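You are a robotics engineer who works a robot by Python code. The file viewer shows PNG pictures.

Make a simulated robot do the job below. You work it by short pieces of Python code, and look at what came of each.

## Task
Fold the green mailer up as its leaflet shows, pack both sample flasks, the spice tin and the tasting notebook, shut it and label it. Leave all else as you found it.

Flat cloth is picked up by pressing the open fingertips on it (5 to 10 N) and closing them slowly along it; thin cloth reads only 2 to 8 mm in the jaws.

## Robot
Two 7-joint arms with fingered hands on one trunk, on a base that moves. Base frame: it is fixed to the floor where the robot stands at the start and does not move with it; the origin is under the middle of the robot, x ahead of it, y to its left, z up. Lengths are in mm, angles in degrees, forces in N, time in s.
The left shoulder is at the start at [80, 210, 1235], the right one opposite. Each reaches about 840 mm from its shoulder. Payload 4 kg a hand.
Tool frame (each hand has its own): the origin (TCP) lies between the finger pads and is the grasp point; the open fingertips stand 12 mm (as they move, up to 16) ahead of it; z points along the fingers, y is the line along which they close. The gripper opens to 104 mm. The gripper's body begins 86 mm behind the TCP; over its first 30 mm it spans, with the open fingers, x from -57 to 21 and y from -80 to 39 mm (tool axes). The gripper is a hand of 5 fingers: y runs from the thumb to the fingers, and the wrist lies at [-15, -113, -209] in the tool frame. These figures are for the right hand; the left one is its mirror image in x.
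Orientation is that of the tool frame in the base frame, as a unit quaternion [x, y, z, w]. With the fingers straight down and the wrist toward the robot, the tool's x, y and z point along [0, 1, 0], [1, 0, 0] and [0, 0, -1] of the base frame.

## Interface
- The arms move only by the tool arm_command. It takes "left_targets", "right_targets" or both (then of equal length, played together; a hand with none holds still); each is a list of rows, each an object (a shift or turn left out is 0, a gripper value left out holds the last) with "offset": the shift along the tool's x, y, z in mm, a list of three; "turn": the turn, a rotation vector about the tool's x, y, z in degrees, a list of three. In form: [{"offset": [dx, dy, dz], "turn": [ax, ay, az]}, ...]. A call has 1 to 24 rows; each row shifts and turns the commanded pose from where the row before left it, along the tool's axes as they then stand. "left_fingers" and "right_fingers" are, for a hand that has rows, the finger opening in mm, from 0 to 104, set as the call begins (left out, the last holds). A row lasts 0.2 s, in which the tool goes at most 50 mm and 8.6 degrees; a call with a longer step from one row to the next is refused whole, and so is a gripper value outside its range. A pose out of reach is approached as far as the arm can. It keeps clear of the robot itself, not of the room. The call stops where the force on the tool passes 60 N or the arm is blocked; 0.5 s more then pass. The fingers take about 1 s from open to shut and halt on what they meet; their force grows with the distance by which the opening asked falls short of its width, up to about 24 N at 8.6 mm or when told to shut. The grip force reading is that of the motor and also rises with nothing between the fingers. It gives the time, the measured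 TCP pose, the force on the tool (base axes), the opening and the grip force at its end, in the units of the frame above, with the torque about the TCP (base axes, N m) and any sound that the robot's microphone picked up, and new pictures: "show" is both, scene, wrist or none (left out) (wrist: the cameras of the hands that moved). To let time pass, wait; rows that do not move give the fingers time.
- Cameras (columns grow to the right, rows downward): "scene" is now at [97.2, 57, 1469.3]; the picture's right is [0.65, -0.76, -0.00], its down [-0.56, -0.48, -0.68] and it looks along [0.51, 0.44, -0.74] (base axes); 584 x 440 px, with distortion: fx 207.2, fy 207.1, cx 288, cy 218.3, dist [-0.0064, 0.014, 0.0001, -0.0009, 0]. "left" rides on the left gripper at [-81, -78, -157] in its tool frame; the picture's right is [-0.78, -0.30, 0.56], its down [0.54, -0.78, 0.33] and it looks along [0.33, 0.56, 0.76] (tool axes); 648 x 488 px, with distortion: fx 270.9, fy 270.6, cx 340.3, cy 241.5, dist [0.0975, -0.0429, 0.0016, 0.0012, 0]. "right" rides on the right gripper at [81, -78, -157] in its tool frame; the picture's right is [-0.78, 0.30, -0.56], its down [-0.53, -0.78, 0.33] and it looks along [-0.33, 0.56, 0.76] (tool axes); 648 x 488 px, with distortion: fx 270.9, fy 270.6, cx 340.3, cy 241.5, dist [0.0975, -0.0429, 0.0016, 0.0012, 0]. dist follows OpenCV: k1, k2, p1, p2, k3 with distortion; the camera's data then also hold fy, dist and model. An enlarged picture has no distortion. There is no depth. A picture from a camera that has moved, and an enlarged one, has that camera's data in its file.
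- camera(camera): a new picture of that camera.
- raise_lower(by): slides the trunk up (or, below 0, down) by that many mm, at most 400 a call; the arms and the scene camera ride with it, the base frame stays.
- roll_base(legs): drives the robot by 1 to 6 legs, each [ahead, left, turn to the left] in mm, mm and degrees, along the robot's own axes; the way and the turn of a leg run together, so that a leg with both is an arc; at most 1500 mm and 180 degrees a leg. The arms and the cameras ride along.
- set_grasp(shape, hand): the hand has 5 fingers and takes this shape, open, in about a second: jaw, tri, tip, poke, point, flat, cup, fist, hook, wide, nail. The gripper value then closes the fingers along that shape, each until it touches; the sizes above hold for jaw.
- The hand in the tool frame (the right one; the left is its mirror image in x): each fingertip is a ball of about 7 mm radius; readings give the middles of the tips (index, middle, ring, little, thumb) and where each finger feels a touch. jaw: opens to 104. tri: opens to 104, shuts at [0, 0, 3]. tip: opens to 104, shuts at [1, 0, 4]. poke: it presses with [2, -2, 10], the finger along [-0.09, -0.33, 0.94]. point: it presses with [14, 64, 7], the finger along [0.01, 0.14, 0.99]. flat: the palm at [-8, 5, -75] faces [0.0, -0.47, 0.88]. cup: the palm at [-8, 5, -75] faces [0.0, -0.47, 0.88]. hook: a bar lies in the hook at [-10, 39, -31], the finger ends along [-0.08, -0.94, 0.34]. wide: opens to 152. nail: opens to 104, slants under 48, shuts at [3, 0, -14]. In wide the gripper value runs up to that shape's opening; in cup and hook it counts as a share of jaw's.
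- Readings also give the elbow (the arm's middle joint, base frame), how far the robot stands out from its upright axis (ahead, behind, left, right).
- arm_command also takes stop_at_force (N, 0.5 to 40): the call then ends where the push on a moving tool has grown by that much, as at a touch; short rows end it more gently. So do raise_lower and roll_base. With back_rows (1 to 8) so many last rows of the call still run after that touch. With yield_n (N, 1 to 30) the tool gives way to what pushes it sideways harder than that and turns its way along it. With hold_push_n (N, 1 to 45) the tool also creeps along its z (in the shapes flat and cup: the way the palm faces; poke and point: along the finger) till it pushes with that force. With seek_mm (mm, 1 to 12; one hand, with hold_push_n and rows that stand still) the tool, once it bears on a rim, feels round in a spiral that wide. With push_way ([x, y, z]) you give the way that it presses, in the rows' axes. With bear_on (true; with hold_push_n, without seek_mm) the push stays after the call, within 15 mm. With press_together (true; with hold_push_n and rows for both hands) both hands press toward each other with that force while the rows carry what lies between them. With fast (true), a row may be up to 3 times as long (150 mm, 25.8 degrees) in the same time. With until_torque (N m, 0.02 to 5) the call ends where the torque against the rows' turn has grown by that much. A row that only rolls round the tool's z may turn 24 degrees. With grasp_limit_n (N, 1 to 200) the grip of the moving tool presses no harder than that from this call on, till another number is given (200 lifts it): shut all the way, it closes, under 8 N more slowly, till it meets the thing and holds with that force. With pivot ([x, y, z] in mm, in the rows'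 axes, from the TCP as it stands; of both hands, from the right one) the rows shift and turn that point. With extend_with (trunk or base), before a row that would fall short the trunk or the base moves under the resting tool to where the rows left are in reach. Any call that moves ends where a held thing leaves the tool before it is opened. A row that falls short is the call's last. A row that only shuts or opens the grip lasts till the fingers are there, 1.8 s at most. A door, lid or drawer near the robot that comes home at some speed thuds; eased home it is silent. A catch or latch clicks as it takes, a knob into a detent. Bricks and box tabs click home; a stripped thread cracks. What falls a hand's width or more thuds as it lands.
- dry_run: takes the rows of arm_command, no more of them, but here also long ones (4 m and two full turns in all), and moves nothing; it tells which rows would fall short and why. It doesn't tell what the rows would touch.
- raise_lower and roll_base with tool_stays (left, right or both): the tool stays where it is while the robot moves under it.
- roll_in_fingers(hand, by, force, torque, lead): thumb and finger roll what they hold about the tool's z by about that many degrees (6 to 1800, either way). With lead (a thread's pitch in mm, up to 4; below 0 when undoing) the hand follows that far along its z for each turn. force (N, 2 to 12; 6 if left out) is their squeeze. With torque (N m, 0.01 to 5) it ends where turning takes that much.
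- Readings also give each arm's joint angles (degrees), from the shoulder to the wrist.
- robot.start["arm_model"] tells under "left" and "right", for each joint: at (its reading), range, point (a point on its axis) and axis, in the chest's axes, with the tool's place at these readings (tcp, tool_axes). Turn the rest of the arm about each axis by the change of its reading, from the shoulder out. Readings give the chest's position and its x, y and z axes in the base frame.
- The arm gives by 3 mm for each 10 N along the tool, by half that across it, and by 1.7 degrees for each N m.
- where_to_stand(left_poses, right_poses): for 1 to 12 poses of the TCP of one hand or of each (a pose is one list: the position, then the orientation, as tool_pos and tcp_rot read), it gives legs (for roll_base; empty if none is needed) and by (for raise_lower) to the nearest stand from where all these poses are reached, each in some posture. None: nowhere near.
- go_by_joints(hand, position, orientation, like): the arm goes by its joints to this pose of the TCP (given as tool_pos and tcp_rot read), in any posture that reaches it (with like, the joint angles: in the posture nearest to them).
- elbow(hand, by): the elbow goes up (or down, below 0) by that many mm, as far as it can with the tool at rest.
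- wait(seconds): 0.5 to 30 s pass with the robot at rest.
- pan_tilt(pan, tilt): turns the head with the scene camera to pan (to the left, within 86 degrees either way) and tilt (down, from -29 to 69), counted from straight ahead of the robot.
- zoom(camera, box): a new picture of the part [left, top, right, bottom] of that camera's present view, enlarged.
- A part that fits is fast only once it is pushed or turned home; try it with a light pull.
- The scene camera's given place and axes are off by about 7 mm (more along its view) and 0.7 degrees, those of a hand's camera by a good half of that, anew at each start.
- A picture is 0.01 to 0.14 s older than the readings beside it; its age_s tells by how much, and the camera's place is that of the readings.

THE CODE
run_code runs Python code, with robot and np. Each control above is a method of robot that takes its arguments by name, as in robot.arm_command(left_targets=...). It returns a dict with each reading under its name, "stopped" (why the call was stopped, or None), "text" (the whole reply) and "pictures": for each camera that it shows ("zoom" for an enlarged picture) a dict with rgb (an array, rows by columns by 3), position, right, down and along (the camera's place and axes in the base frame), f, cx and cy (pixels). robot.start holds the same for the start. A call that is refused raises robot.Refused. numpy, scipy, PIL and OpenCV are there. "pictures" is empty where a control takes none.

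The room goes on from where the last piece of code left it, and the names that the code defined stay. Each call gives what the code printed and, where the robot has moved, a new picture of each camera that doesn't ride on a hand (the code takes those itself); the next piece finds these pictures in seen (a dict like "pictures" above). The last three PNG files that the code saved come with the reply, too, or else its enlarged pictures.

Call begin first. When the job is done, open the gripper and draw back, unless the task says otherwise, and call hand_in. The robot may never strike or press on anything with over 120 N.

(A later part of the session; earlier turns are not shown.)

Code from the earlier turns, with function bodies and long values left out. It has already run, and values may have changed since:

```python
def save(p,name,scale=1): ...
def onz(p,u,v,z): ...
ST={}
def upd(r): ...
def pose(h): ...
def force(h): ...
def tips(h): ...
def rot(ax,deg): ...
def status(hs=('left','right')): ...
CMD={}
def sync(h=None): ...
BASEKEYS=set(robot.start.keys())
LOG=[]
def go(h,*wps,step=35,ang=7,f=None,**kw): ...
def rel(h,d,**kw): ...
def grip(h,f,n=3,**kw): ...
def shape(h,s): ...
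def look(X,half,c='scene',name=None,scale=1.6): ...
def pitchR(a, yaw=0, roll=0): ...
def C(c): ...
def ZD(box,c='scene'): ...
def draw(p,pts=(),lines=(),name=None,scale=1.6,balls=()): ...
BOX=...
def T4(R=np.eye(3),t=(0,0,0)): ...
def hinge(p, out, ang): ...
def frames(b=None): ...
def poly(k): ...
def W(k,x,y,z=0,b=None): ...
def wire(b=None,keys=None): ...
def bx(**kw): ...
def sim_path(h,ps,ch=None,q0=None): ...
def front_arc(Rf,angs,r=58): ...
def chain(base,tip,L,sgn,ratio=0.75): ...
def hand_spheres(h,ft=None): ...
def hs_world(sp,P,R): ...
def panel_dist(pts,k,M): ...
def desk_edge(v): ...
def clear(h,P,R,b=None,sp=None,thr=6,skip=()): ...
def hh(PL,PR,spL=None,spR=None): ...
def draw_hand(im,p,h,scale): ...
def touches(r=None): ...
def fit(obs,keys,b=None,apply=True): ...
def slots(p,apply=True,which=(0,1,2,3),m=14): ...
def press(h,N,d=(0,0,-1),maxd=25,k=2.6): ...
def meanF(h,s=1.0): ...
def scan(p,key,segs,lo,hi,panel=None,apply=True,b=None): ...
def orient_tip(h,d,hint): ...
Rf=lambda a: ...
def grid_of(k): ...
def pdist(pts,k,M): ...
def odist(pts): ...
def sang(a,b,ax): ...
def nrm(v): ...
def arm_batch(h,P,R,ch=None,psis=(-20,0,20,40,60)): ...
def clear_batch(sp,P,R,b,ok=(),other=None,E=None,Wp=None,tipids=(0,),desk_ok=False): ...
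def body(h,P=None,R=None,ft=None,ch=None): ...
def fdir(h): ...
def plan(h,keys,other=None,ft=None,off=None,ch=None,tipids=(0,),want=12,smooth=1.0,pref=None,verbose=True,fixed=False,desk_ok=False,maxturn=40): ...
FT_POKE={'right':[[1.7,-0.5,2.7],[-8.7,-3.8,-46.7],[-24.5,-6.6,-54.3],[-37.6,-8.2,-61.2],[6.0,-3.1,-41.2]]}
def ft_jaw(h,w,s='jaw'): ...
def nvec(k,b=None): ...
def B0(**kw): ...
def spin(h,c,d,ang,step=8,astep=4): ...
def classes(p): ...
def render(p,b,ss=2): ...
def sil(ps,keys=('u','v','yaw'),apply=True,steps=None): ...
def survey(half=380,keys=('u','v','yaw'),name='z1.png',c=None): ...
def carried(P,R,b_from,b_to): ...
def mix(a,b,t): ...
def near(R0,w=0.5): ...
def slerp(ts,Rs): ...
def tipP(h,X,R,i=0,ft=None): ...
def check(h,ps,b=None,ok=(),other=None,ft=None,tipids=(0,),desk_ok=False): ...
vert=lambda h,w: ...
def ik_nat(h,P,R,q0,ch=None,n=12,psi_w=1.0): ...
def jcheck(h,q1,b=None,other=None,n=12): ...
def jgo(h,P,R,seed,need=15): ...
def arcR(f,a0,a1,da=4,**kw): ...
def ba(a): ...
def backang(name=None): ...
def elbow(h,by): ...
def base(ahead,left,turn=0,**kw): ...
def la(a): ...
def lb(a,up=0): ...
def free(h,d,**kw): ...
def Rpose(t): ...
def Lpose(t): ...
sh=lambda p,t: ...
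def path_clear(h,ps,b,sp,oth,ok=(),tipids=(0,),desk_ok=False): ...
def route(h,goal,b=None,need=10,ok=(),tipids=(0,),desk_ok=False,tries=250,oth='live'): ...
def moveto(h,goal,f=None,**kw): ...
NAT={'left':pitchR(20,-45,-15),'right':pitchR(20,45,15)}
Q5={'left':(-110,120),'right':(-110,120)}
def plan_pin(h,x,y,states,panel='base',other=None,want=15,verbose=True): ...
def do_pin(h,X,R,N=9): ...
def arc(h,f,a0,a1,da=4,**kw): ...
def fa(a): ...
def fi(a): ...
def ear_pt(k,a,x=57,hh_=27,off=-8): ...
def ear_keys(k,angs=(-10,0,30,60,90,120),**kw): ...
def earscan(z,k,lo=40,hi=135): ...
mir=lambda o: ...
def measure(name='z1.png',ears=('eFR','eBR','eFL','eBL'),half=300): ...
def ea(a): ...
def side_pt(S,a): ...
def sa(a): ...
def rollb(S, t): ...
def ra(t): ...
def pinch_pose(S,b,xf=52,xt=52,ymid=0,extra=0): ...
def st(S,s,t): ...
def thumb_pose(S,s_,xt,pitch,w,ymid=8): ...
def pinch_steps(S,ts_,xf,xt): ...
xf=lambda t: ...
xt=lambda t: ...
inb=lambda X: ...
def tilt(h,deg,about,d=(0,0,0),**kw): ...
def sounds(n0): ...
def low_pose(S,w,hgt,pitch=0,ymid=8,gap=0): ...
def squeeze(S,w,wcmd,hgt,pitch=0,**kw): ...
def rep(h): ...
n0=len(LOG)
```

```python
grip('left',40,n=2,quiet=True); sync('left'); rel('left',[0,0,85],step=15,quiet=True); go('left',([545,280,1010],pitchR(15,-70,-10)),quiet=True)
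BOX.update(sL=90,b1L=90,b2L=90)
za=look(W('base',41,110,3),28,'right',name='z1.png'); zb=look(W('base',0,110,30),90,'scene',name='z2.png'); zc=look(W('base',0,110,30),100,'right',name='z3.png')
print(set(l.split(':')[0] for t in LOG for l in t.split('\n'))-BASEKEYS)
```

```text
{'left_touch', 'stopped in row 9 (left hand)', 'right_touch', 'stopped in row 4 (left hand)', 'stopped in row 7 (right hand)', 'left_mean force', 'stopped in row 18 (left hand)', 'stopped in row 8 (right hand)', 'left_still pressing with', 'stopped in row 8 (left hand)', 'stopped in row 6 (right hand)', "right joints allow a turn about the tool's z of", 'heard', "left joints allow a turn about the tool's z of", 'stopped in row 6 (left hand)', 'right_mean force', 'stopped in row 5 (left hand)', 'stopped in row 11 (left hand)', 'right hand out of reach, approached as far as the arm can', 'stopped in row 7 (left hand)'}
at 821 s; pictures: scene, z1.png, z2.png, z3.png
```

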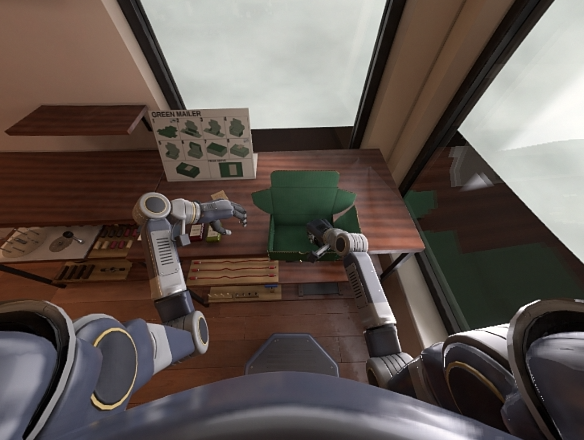

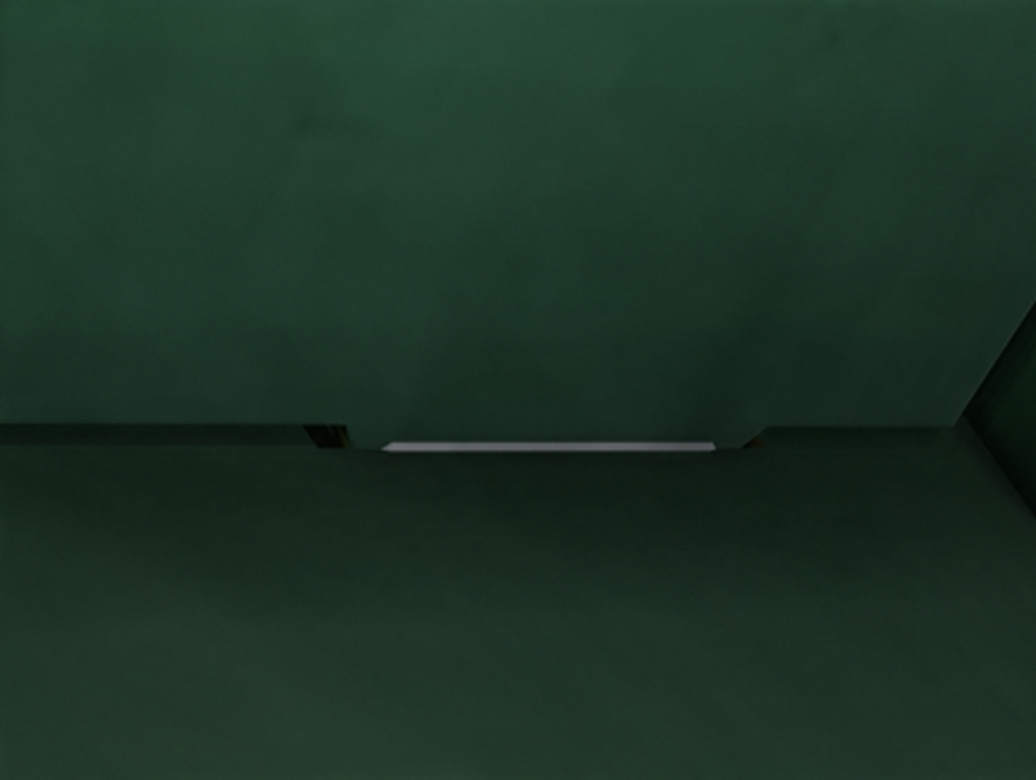

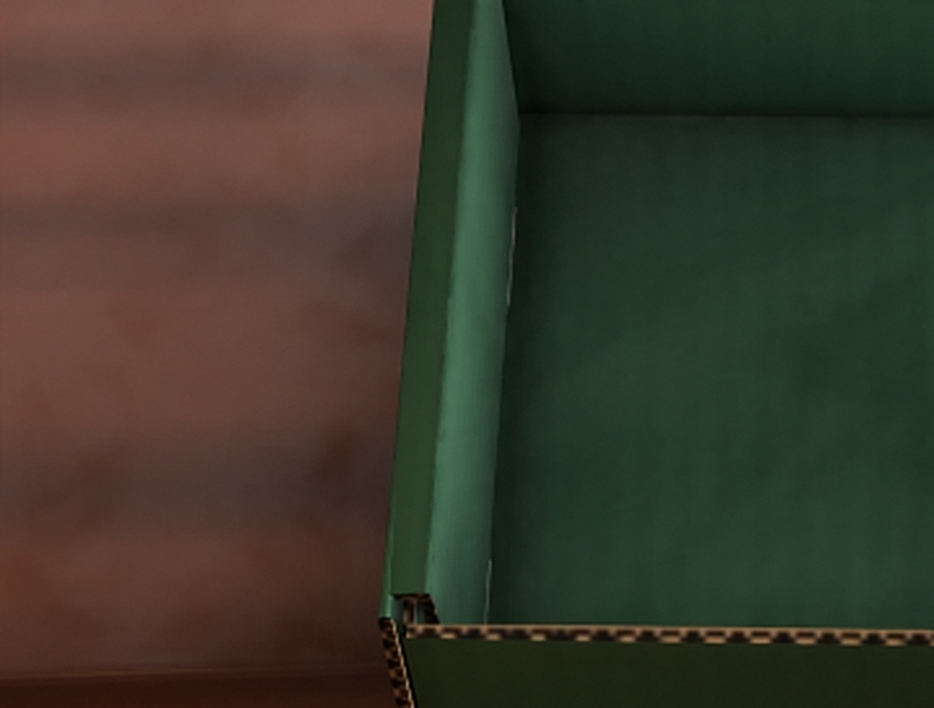

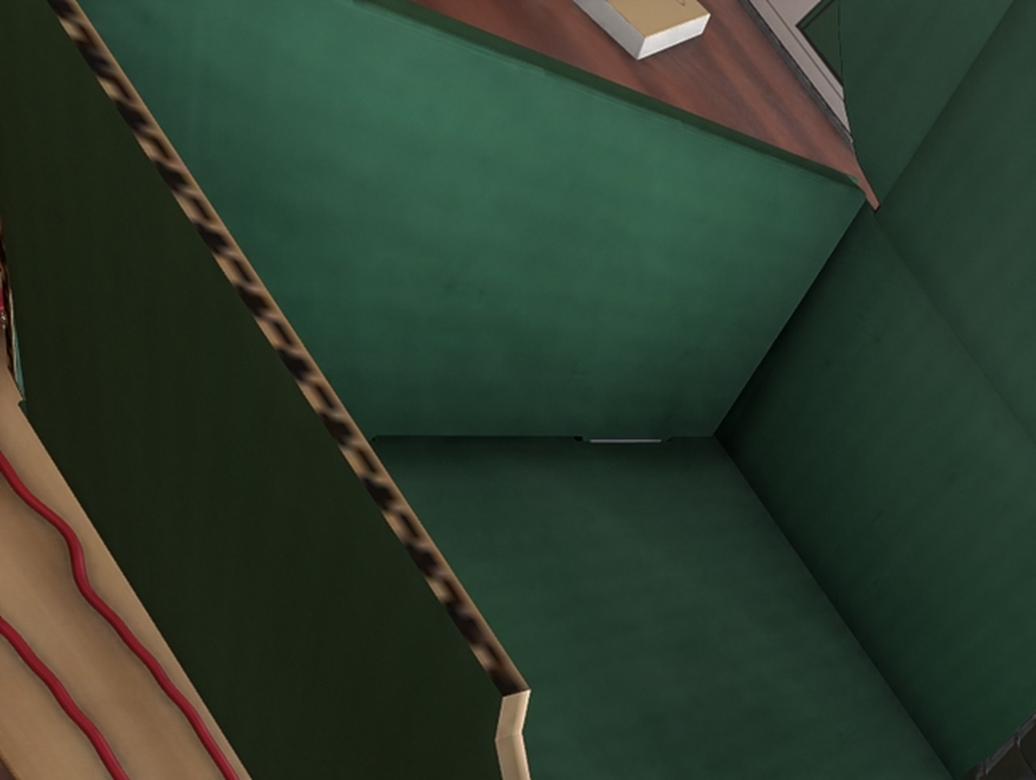

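```python
for i,t in enumerate(LOG):
    for l in t.split('\n'):
        if l.startswith('heard'): print(i,len(LOG),t.split('\n')[0],l)
```

```text
311 316 time_s: 814.1 heard: click, click, click, click
at 821 s; pictures: none, as the robot has not moved
```

```python
free('right',[0,0,35]); moveto('right',([500,-190,1040],pitchR(45,60,50)))
shape('left','poke'); z=measure(ears=('eFR','eBR')); sil(z,('sR',)); b0=dict(BOX)
Xp,Rl=plan_pin('left',0,35,[rollb('R',t) for t in (0,60,90,120)])
oth=body('left',*tipP('left',Xp,Rl),FT_POKE['left'])
RT=[-34,-22,0,30,60,90,120]
keys=[(W('b2R',54,0,-8,rollb('R',t)),rollb('R',max(t,-22)),('b2R',),nvec('b2R',rollb('R',t))) for t in RT]
Rs=plan('right',keys,other=oth,ft=FT_POKE['right'],q5=Q5['right'],want=10,pref=near(NAT['right'],0.1))
```

```text
sil {'u': 570.4, 'v': 61.0, 'yaw': -0.8} 3980
slots: only [((41, -112), (43.0, -110.66666666666667), 0.92)]
scan front 89.0 score 26.5 median 2.7
scan back 89.5 score 12.2 median 1.6
scan eFR 90.5 score 27.9 median 2.7
scan eBR 92.0 score 26.7 median 4.8
sil {'sR': 68.5} 3910
cost 0.2
   [571.  96. 869.] (10, -30, 0) clr 14.7 arm 0.0 q [  5. -49. -14.] E [ 169.  285. 1029.]
cost 2.8
   [ 568. -140.  970.] (60, 75, 75) clr 37.2 arm 0.2 q [ 81. -71. -23.] E [ 160. -150. 1031.]
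   [ 568. -116.  985.] (60, 75, 75) clr 8.8 arm 0.1 q [ 79. -69. -19.] E [ 152. -140. 1030.]
   [569. -65. 998.] (50, 75, 75) clr 12.2 arm 0.0 q [ 61. -65.  -8.] E [ 142. -125. 1029.]
   [569. -35. 994.] (40, 75, 75) clr 15.4 arm 0.0 q [ 44. -65.   0.] E [ 145. -118. 1028.]
   [569. -11. 977.] (30, 75, 75) clr 15.9 arm 0.0 q [ 27. -66.   7.] E [ 151. -109. 1028.]
   [570.   2. 950.] (20, 60, 60) clr 16.1 arm 0.0 q [  8. -60.  10.] E [ 139. -101. 1029.]
   [570.  -0. 920.] (10, 60, 60) clr 12.1 arm 0.0 q [ -2. -64.  12.] E [ 155.  -95. 1028.]
at 828 s; pictures: scene, z1.png
```

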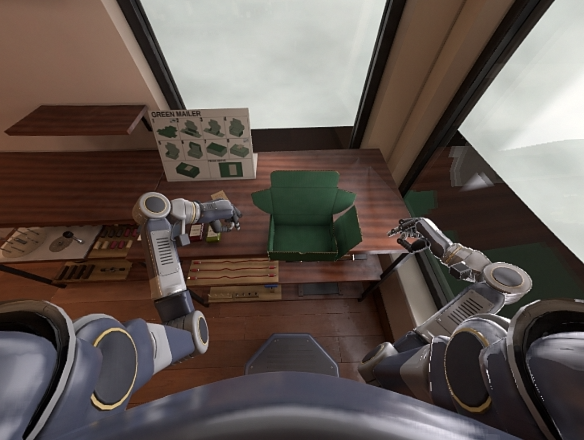

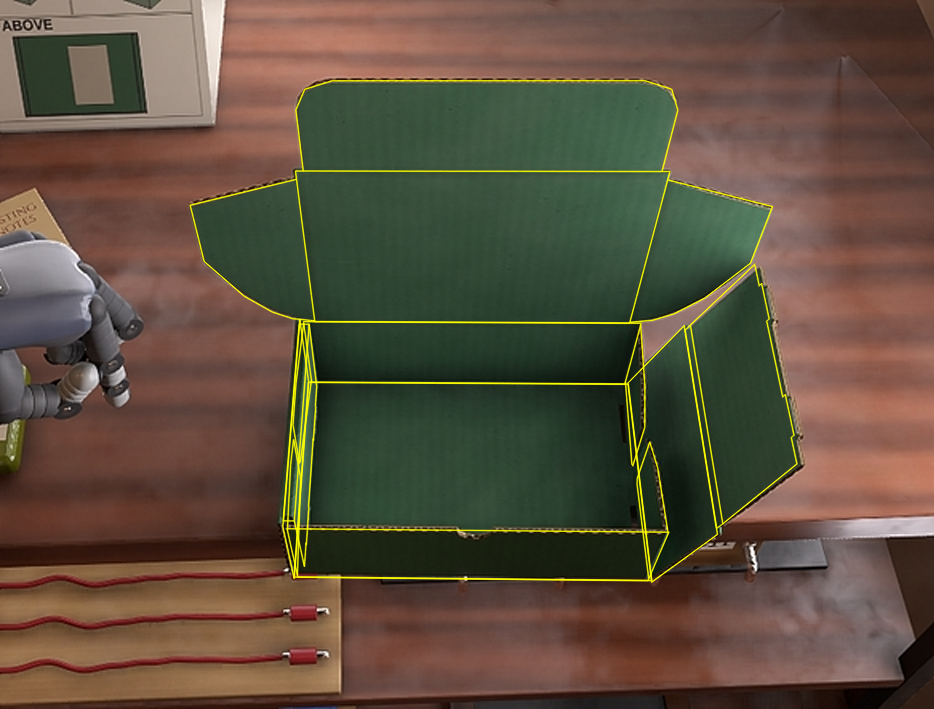

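```python
BOX.update(u=571.7,v=61.8,yaw=-0.6,front=88.5); b0=dict(BOX)
do_pin('left',Xp,Rl,13)
so=slerp(RT+[136],Rs+[pitchR(2,60,60)])
def ra(t): return tipP('right',W('b2R',54,0,-8,rollb('R',t)),so(t))
moveto('right',ra(-34))
for a0,a1 in ((-34,0),(0,50),(50,88)):
    r=arc('right',ra,a0,a1,da=4,stop_at_force=8); print(a1,meanF('right',0.5),force('left'))
    if r['stopped']: break
BOX.update(rollb('R',88)); z=look([560,-20,930],130); draw(z,lines=wire(None,['base','sR','b1R','b2R']),name='z1.png')
if not r['stopped']:
    r=arc('right',ra,88,136,da=4,stop_at_force=6); print(meanF('right',2))
    z2=look(W('sR',50,-30,20),100,'left',name='z2.png')
```

```text
STOPPED: stopped in row 4 (left hand): the force on the tool changed by as much as was asked; the commanded pose now lies on the row's line, as far along as the tool got
press left 10.0 [574.8  98.  871.9] [572.9  97.5 866.4]
0 [ 0.5 -0.2  0.3] [ 1.7 -0.1  9.8]
50 [ 0.  -1.4  1.8] [-2.6 -0.1  8.3]
88 [1.5 0.7 1.5] [-2.4  0.4  8.2]
[0.6 1.4 1.4]
at 852 s; pictures: scene, z1.png, z2.png
```

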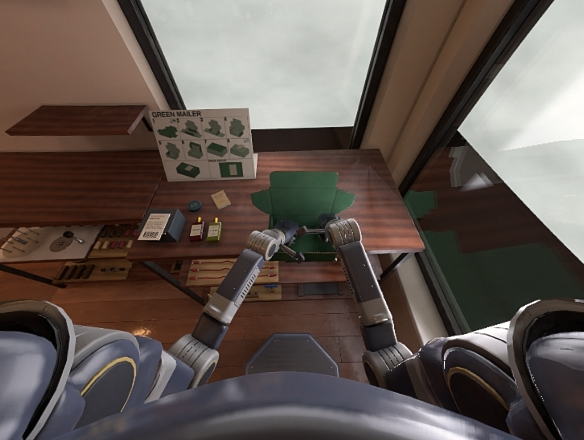

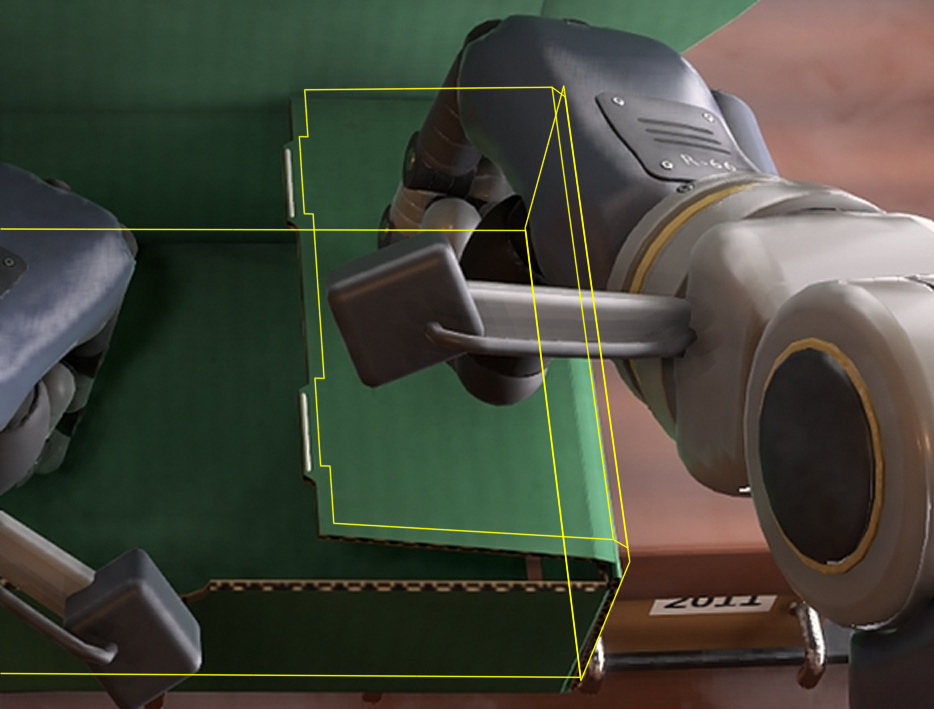

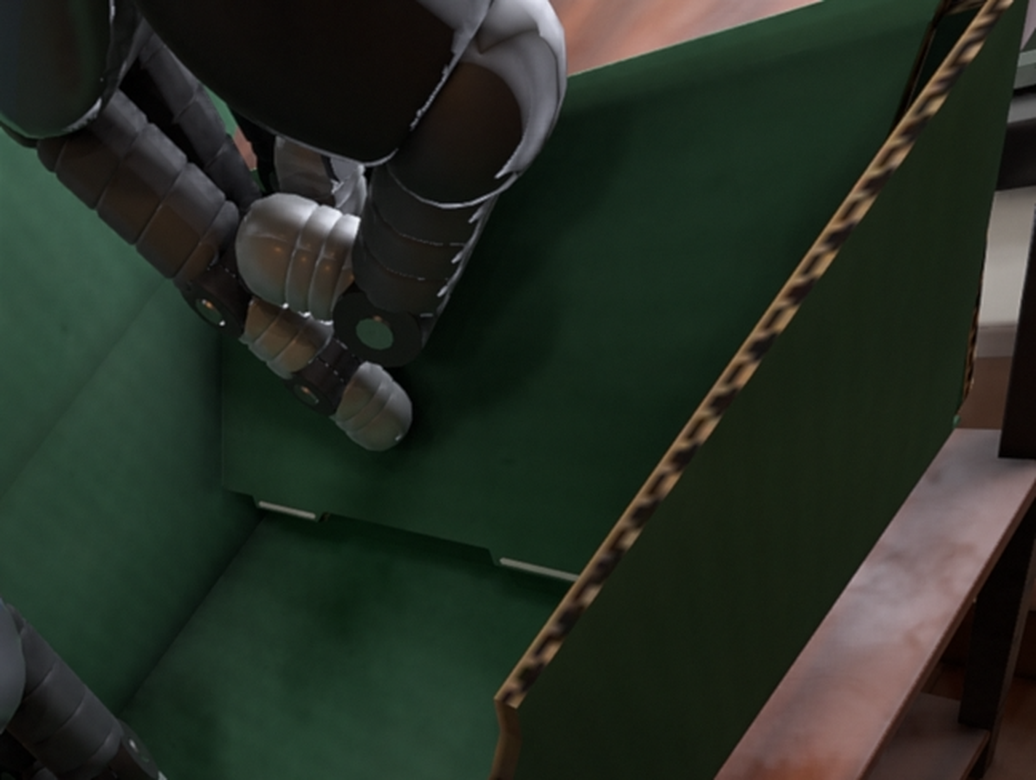

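```python
rel('right',[0,0,45],step=8,quiet=True); rel('right',[0,-20,50],step=15,quiet=True)
go('right',([555,-170,1010],pitchR(20,75,10)),quiet=True); shape('right','jaw'); grip('right',66,n=3,quiet=True)
BOX.update(u=566.5,v=65,sR=71,b1R=50,b2R=42)
z=look([560,-10,930],150); draw(z,lines=wire(None,['base','front','sR','b1R','b2R']),name='z1.png'); save(z,'z2.png',1.6); status()
```

```text
Traceback (most recent call last):
  File "code120", line 3, in <module>
    go('right',([555,-170,1010],pitchR(20,75,10)),quiet=True); shape('right','jaw'); grip('right',66,n=3,quiet=True)
                                                                                     ~~~~^^^^^^^^^^^^^^^^^^^^^^^^^^^
RuntimeError: right elbow near the wall [531.0, 270.0, 281.0, 505.0]
at 861 s; pictures: scene
```

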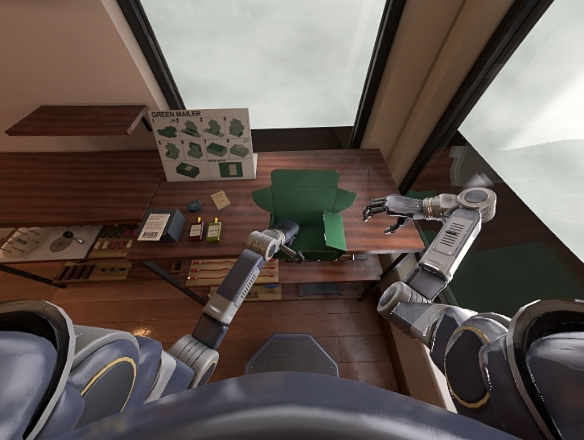

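```python
go('right',([555,-120,1020],pitchR(20,75,10)),quiet=True); status(); print(ST['stands out'])
BOX.update(u=566.5,v=65,sR=71,b1R=50,b2R=42)
z=look([560,-10,930],150); draw(z,lines=wire(None,['base','front','sR','b1R','b2R']),name='z1.png'); save(z,'z2.png',1.6)
```

```text
L p [574.3  98.9 871.5] z [0.15, -0.08, -0.99] y [0.86, -0.49, 0.17] F [-0.8  0.9  7.8] w 0.0 g 0.1 poke q [-7, 7, -20, 85, 5, -45, -4] elb [ 184.  322. 1030.]
R p [ 554.4 -119.5 1020.9] z [0.1, 0.33, -0.94] y [0.41, 0.85, 0.34] F [-0.3 -0.5  0.4] w 67.0 g 0.1 jaw q [21, 26, 11, 87, 56, -110, -73] elb [ 272. -141. 1050.]
[531.0, 270.0, 282.0, 452.0]
at 862 s; pictures: scene, z1.png, z2.png
```

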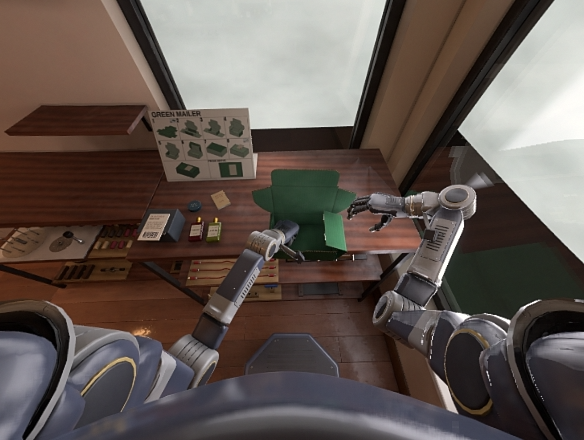

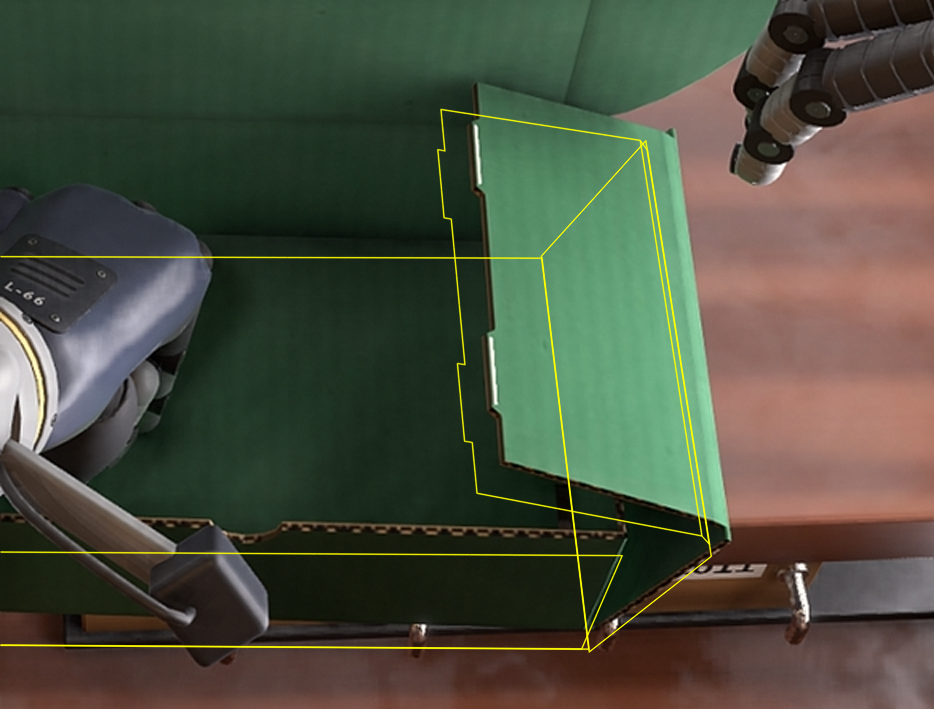

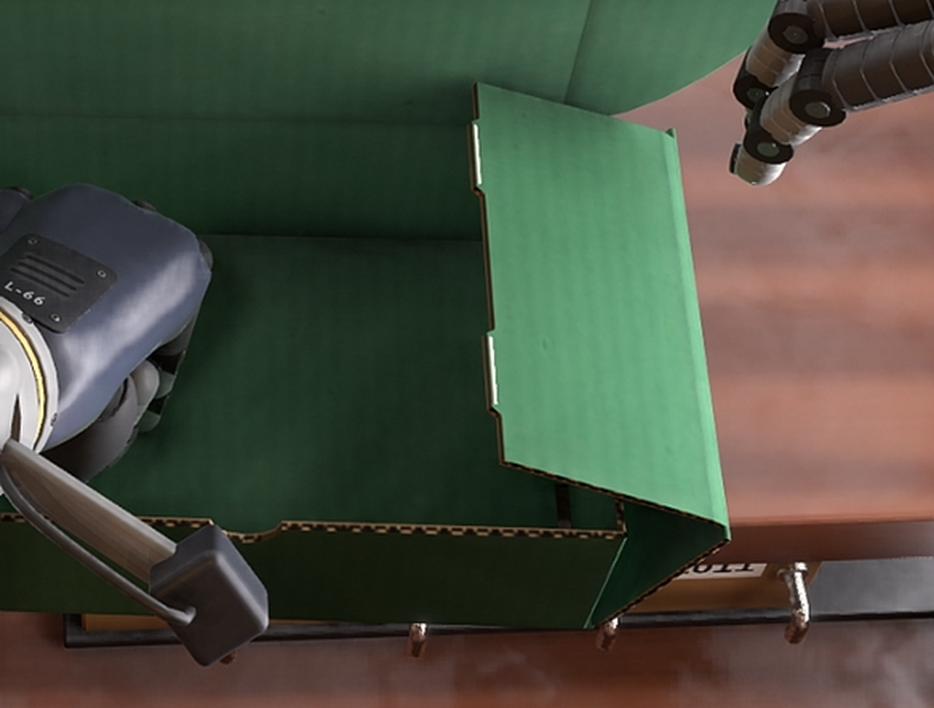

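```python
fit([(z,1.6,'b2R',73.5,-71,503,462),(z,1.6,'b2R',73.5,71,476,84),(z,1.6,'sR',77,-78,729,539),(z,1.6,'sR',77,78,674,131),(z,1.6,'sR',0,-78,594,627),(z,1.6,'front',75,115.3,626,535),(z,1.6,'front',75,11,281,526),(z,1.6,'front',75,-45,60,519)][:7],['u','v','yaw','sR','b1R'])
print(inb(onz(z,220/1.6,235/1.6,861.5)))
Mi=np.linalg.inv(frames()['base']); print('back crease',inb(onz(z,220/1.6,235/1.6,861.5)),inb(onz(z,478/1.6,241/1.6,861.5)))
rel('left',[0,0,-2],quiet=True); print(meanF('left',0.5))
b0=dict(BOX); wA=66; sp=hand_spheres('right',ft_jaw('right',wA))
for s_ in (58,69,80,90):
    pp=thumb_pose('R',s_,66,38,wA); print(s_,clear('right',*pp,B0(sR=max(s_,BOX['sR'])),sp,thr=4),hh(pose('left'),pp,None,sp))
```

```text
fit {'u': 576.7, 'v': 60.8, 'yaw': -2.1, 'sR': 67.4, 'b1R': 50.2} res [0.7 0.2 0.2 1.  1.5 0.5 1. ]
[78.1  0.7  1.5]
back crease [75.1  7.1  1.5] [ 75.3 -88.7   1.5]
[-0.4 -0.  11. ]
58 {('b2R', 10): 3.1, ('b2R', 0): -2.8, ('b2R', 11): 1.9, ('b2R', 1): -3.7, ('b2R', 2): 0.1} (101, 20, 11)
69 {('sR', 14): 3.8, ('sR', 4): 0.5, ('b2R', 0): 2.0, ('b2R', 1): 1.1} (91, 20, 1)
80 {('sR', 4): 0.5} (80, 20, 1)
90 {('sR', 4): 0.5} (70, 20, 1)
at 863 s; pictures: scene
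```

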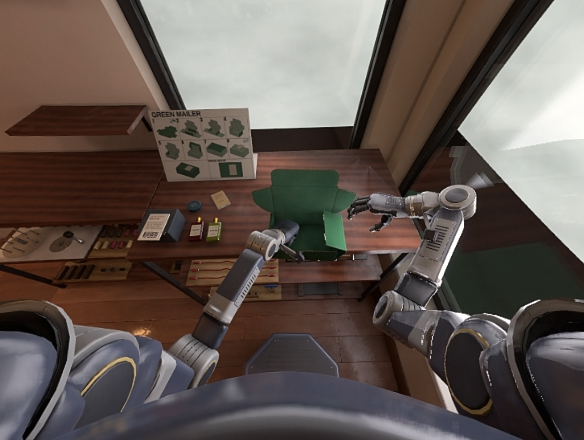

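```python
moveto('right',thumb_pose('R',57,66,40,wA))
r=arc('right',lambda s_:thumb_pose('R',s_,66,np.interp(s_,[57,89],[40,34]),wA),57,89,da=4,stop_at_force=8); print(force('right'))
xf=lambda t:np.interp(t,[100,140],[54,60]); xt=lambda t:np.interp(t,[100,140],[63,48])
pinch_steps('R',[100,112,124,136],xf,xt)
go('right',low_pose('R',50,40,0,gap=0.5),f=50,step=4,ang=3,quiet=True)
go('right',low_pose('R',50,25,0,gap=0.5),step=4,quiet=True,stop_at_force=10); rep('right'); print(force('left'))
za=look(W('base',10,-95,25),90,'left',name='z1.png'); zb=look(W('sR',77,-76,3,B0(sR=90)),70,'scene'); draw(zb,lines=wire(st('R',90,140),['base','front','sR','b1R']),name='z2.png');
```

```text
[-0.1 -1.4 -0.9]
100 w 56.4 57.2 g 0.0 F [-0.  -0.1  0.8] {}
112 w 55.6 56.4 g 0.1 F [ 0.4 -0.3 -0.1] {}
124 w 52.9 45.8 g 2.4 F [ 0.5 -2.   2.6] {}
136 w 48.5 47.5 g 0.1 F [-0.2  0.7  1.7] {}
47.9 g 0.1 F [-1.7  0.5  1.3] tips [ -64.2   25.1  -62.8   26.5  -65.9   29.1 -126.5   26.1]
[-2.5 -0.2 11.6]
at 874 s; pictures: scene, z1.png, z2.png
```

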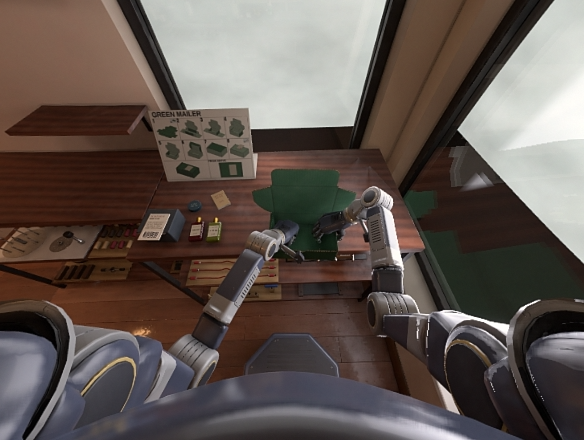

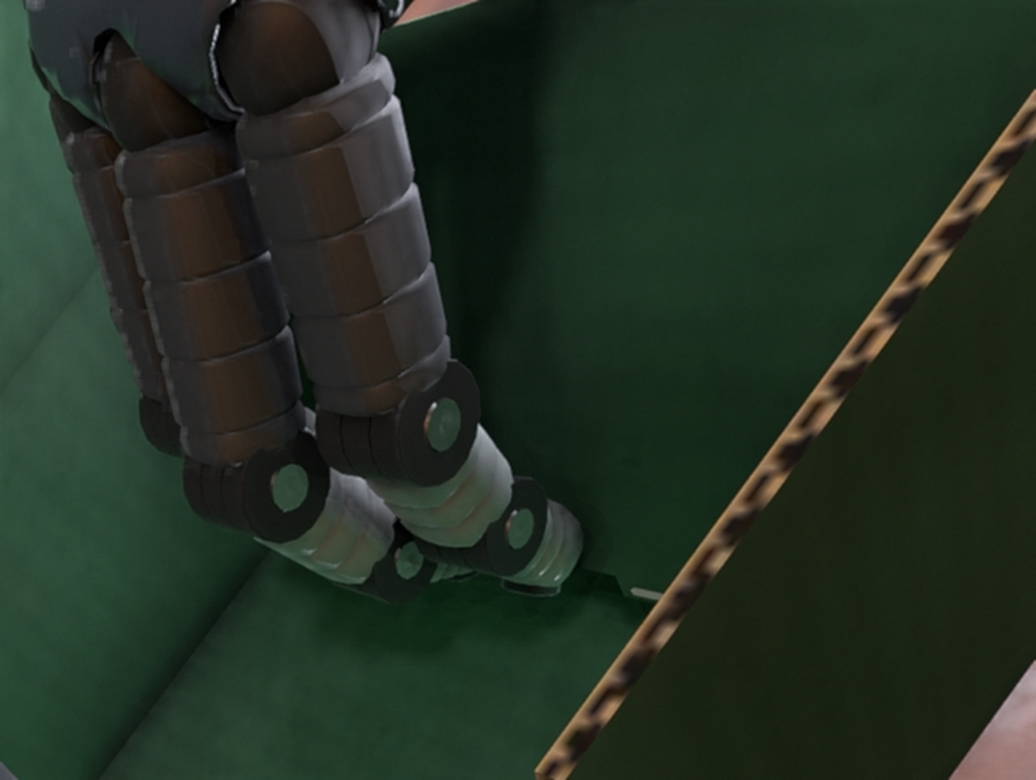

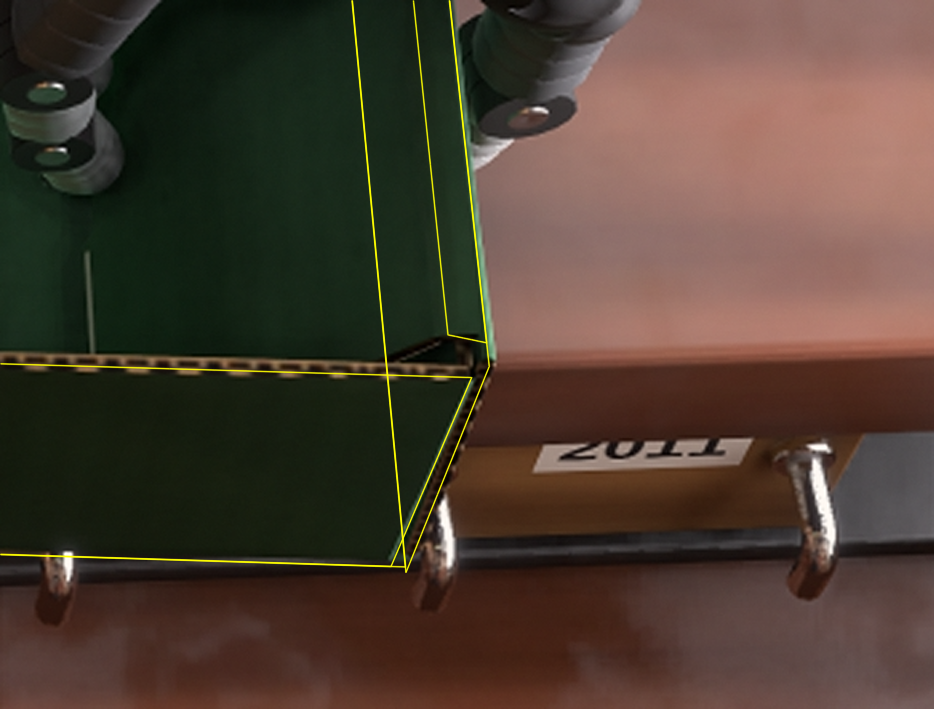

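```python
import inspect
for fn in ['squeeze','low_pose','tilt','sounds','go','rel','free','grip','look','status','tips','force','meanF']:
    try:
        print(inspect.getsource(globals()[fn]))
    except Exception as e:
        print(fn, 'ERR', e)
status()
print(BOX)
```

```text
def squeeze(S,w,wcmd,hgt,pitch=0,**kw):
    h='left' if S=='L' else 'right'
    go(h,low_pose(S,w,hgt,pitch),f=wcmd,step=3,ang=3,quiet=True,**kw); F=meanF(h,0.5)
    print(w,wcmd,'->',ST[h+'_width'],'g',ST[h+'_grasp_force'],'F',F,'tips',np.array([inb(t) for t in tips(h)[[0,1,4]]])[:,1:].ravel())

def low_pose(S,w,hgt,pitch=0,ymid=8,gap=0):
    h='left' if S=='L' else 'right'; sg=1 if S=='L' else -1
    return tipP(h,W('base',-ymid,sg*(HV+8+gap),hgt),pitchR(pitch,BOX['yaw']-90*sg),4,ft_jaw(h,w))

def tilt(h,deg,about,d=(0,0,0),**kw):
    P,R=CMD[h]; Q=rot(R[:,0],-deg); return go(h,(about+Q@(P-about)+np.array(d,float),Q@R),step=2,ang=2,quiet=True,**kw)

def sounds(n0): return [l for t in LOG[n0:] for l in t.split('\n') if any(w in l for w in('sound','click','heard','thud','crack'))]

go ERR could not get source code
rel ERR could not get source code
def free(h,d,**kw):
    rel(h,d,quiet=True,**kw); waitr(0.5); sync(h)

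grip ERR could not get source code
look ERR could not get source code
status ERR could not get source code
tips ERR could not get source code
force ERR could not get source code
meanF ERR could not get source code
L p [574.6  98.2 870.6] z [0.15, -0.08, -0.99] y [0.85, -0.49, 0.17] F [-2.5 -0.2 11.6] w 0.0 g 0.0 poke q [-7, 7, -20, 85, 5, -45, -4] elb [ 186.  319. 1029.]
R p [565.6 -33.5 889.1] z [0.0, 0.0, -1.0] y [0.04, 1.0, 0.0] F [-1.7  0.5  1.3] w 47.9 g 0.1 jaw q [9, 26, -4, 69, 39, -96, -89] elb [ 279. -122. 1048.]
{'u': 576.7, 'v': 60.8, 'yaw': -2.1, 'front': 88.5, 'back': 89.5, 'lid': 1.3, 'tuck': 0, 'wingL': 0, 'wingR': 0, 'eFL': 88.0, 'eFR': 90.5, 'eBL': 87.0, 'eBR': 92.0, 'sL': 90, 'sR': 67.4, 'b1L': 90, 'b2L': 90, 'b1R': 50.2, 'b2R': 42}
at 874 s; pictures: none, as the robot has not moved
```

```python
n0=len(LOG)
squeeze('R',42,42,25,grasp_limit_n=200)
squeeze('R',35,35,24)
squeeze('R',30,24,23)
squeeze('R',24,12,23)
squeeze('R',20,0,23)
print(sounds(n0)); status()
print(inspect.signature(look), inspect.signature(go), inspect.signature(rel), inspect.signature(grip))
```

```text
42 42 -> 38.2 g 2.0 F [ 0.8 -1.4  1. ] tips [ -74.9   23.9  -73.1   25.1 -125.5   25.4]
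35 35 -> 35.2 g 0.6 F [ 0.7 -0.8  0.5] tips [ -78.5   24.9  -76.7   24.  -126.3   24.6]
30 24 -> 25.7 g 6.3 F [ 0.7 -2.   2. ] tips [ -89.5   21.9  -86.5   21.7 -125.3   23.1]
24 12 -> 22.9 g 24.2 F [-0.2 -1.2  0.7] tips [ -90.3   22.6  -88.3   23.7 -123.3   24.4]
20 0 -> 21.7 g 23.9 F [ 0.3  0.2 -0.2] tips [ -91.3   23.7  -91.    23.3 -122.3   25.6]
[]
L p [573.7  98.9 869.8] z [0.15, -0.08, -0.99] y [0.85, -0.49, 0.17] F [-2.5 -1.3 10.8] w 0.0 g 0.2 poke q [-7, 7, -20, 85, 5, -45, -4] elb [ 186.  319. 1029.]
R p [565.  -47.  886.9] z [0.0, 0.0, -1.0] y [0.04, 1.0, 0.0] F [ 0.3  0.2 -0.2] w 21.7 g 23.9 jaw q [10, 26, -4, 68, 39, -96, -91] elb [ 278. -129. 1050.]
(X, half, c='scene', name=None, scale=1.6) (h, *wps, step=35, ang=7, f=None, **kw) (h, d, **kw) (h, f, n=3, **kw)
at 880 s; pictures: scene
```

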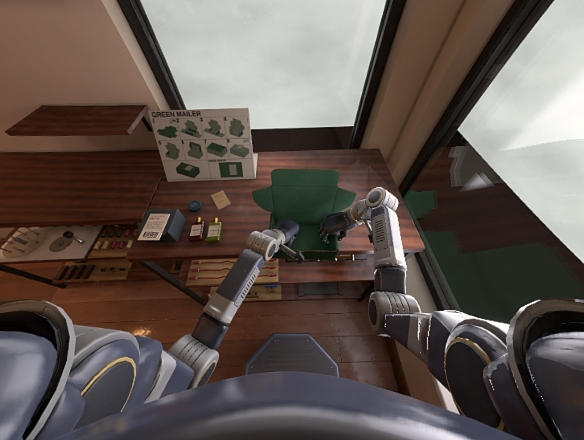

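```python
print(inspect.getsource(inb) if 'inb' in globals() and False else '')
p1=look(W('base',0,-105,10),95,'left','a.png')
print(CMD['right'][1].round(2), tips('right').round(1))
P,R=CMD['right']; Q=rot(R[:,0],-4); print('finger move on +4:',(Q@(tips('right')[0]-tips('right')[4])-(tips('right')[0]-tips('right')[4])).round(1))
```

```text
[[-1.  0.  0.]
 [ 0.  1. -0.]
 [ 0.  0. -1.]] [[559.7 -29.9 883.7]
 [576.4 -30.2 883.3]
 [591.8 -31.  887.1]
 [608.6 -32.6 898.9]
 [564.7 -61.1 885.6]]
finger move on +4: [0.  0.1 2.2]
at 882 s; pictures: a.png
```

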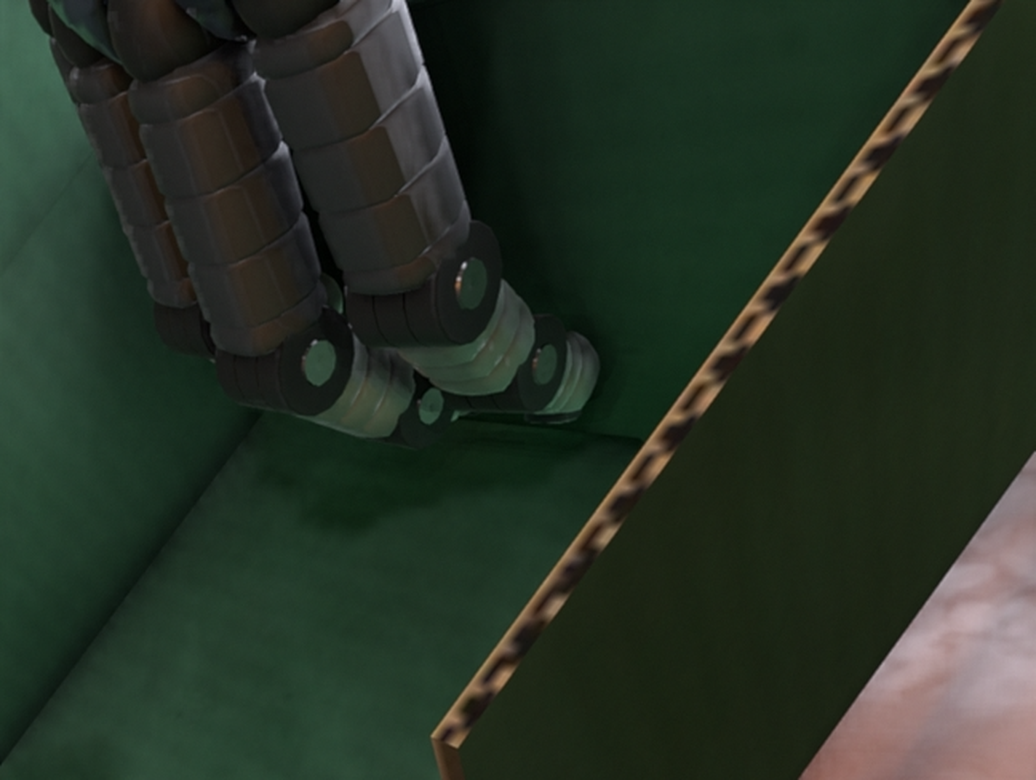

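```python
def rr(h='right'):
    F=meanF(h,0.5); print('w',ST[h+'_width'],'g',ST[h+'_grasp_force'],'F',F,'L',force('left'),'tips',np.array([inb(t) for t in tips(h)[[0,1,4]]])[:,1:].ravel(),sounds(n0))
n0=len(LOG)
for i in range(2):
    tilt('right',4,tips('right')[4],(0,0.3,0.5)); rr()
```

```text
w 15.9 g 23.8 F [-0.5 -5.1  0.5] L [-1.7  0.9 11.9] tips [ -98.7   23.5  -98.2   24.2 -123.    25.3] []
w 9.7 g 23.9 F [-0.  -6.4 -0.6] L [-1.5  3.8 12.1] tips [-102.8   24.7 -102.2   25.5 -120.9   23.3] []
at 885 s; pictures: scene
```

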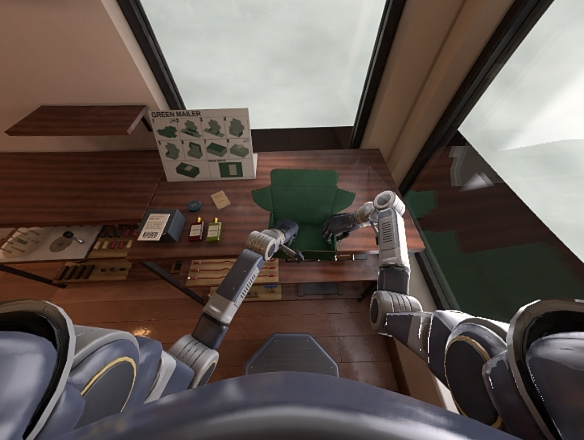

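```python
rel('right',(0,-2.5,0),step=2,quiet=True); rr()
for i in range(4):
    tilt('right',-4,tips('right')[4],(0,0,-1.2)); rr()
p1=look(W('base',0,-105,10),95,'left','a.png')
```

```text
w 9.7 g 24.0 F [-0.4 -2.5 -0.4] L [-2.4  3.1 12.9] tips [-103.4   24.7 -102.7   25.6 -121.6   23.3] []
w 9.6 g 24.1 F [-0.5 -3.2 -0.2] L [-2.5  4.6 12.2] tips [-103.1   23.8 -102.3   24.6 -121.4   23.6] []
w 9.7 g 24.2 F [-2.5 -3.5  3.8] L [-1.3  3.9 12.4] tips [-103.1   22.3 -101.6   24.1 -122.3   22.9] ['heard: click, click']
w 8.8 g 23.7 F [-2.4 -3.7  5.8] L [-1.   3.1 11.6] tips [-101.9   21.8 -101.5   22.3 -122.    23.5] ['heard: click, click']
w 8.5 g 24.2 F [-4.4 -4.6  9.8] L [-1.   2.3 11.2] tips [-104.2   21.1 -102.2   22.1 -122.    23.9] ['heard: click, click']
at 891 s; pictures: scene, a.png
```

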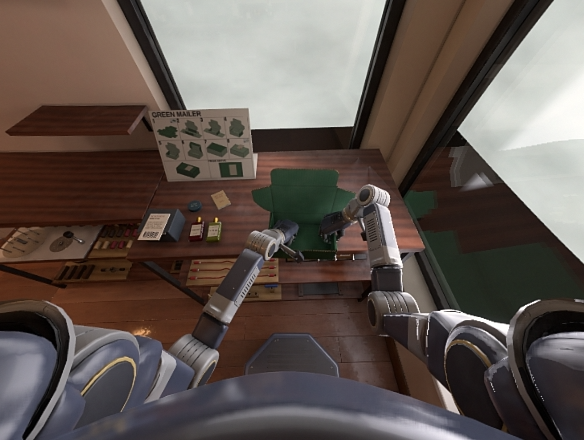

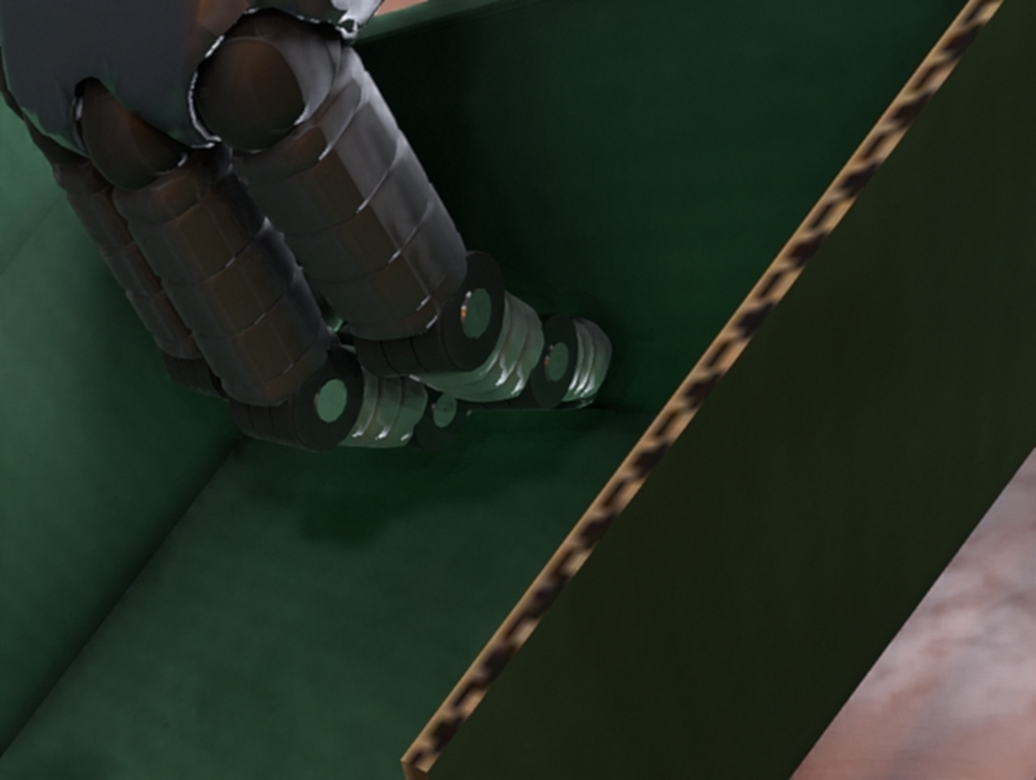

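```python
for w in (12,16,24):
    grip('right',w,3); rr()
sync('right')
go('right',low_pose('R',40,27,0,gap=4),f=40,step=3,ang=3,quiet=True); rr()
p1=look(W('base',0,-105,10),95,'left','a.png')
```

```text
{'left_mean force': [-1.71, 1.72, 11.25], 'left_touch': [[-3.4, 4.0, 8.7], None, None, None, None], 'right_mean force': [-0.28, -0.49, 0.17], 'right_touch': [None, [-10.0, 4.3, 2.7], [-27.2, 3.2, -0.6], None, [1.2, -5.9, 0.6]], "right joints allow a turn about the tool's z of": [250.0, -110.0], 'heard': 'click, click'}
w 13.3 g 4.6 F [-0.6 -0.4  0.3] L [-0.4  2.4 10.7] tips [-100.3   21.1  -98.8   20.9 -123.4   25.6] ['heard: click, click', 'heard: click, click']
   {'left_mean force': [-1.35, 1.88, 11.05], 'left_touch': [[-3.9, 5.1, 9.1], None, None, None, None], 'right_mean force': [-0.18, -0.33, 0.25], "right joints allow a turn about the tool's z of": [250.0, -110.0]}
w 15.6 g 0.1 F [-0.5 -0.3 -0.1] L [-0.9  1.7 10.9] tips [ -96.1   19.5  -96.1   20.9 -125.9   24.7] ['heard: click, click', 'heard: click, click']
   {'left_mean force': [-1.37, 2.07, 11.26], 'left_touch': [[-2.4, 4.5, 9.0], None, None, None, None], 'right_mean force': [-0.05, -0.06, 0.05], "right joints allow a turn about the tool's z of": [250.0, -110.0]}
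w 24.8 g 0.0 F [ 0.3 -0.2  0. ] L [-0.2  1.8 11.1] tips [ -92.1   19.6  -92.    18.9 -130.3   25.3] ['heard: click, click', 'heard: click, click']
w 40.3 g 0.0 F [ 0.1  0.5 -0.6] L [-0.6  3.  11.8] tips [ -76.9   20.7  -75.7   20.9 -130.9   21.9] ['heard: click, click', 'heard: click, click']
at 899 s; pictures: scene, a.png
```

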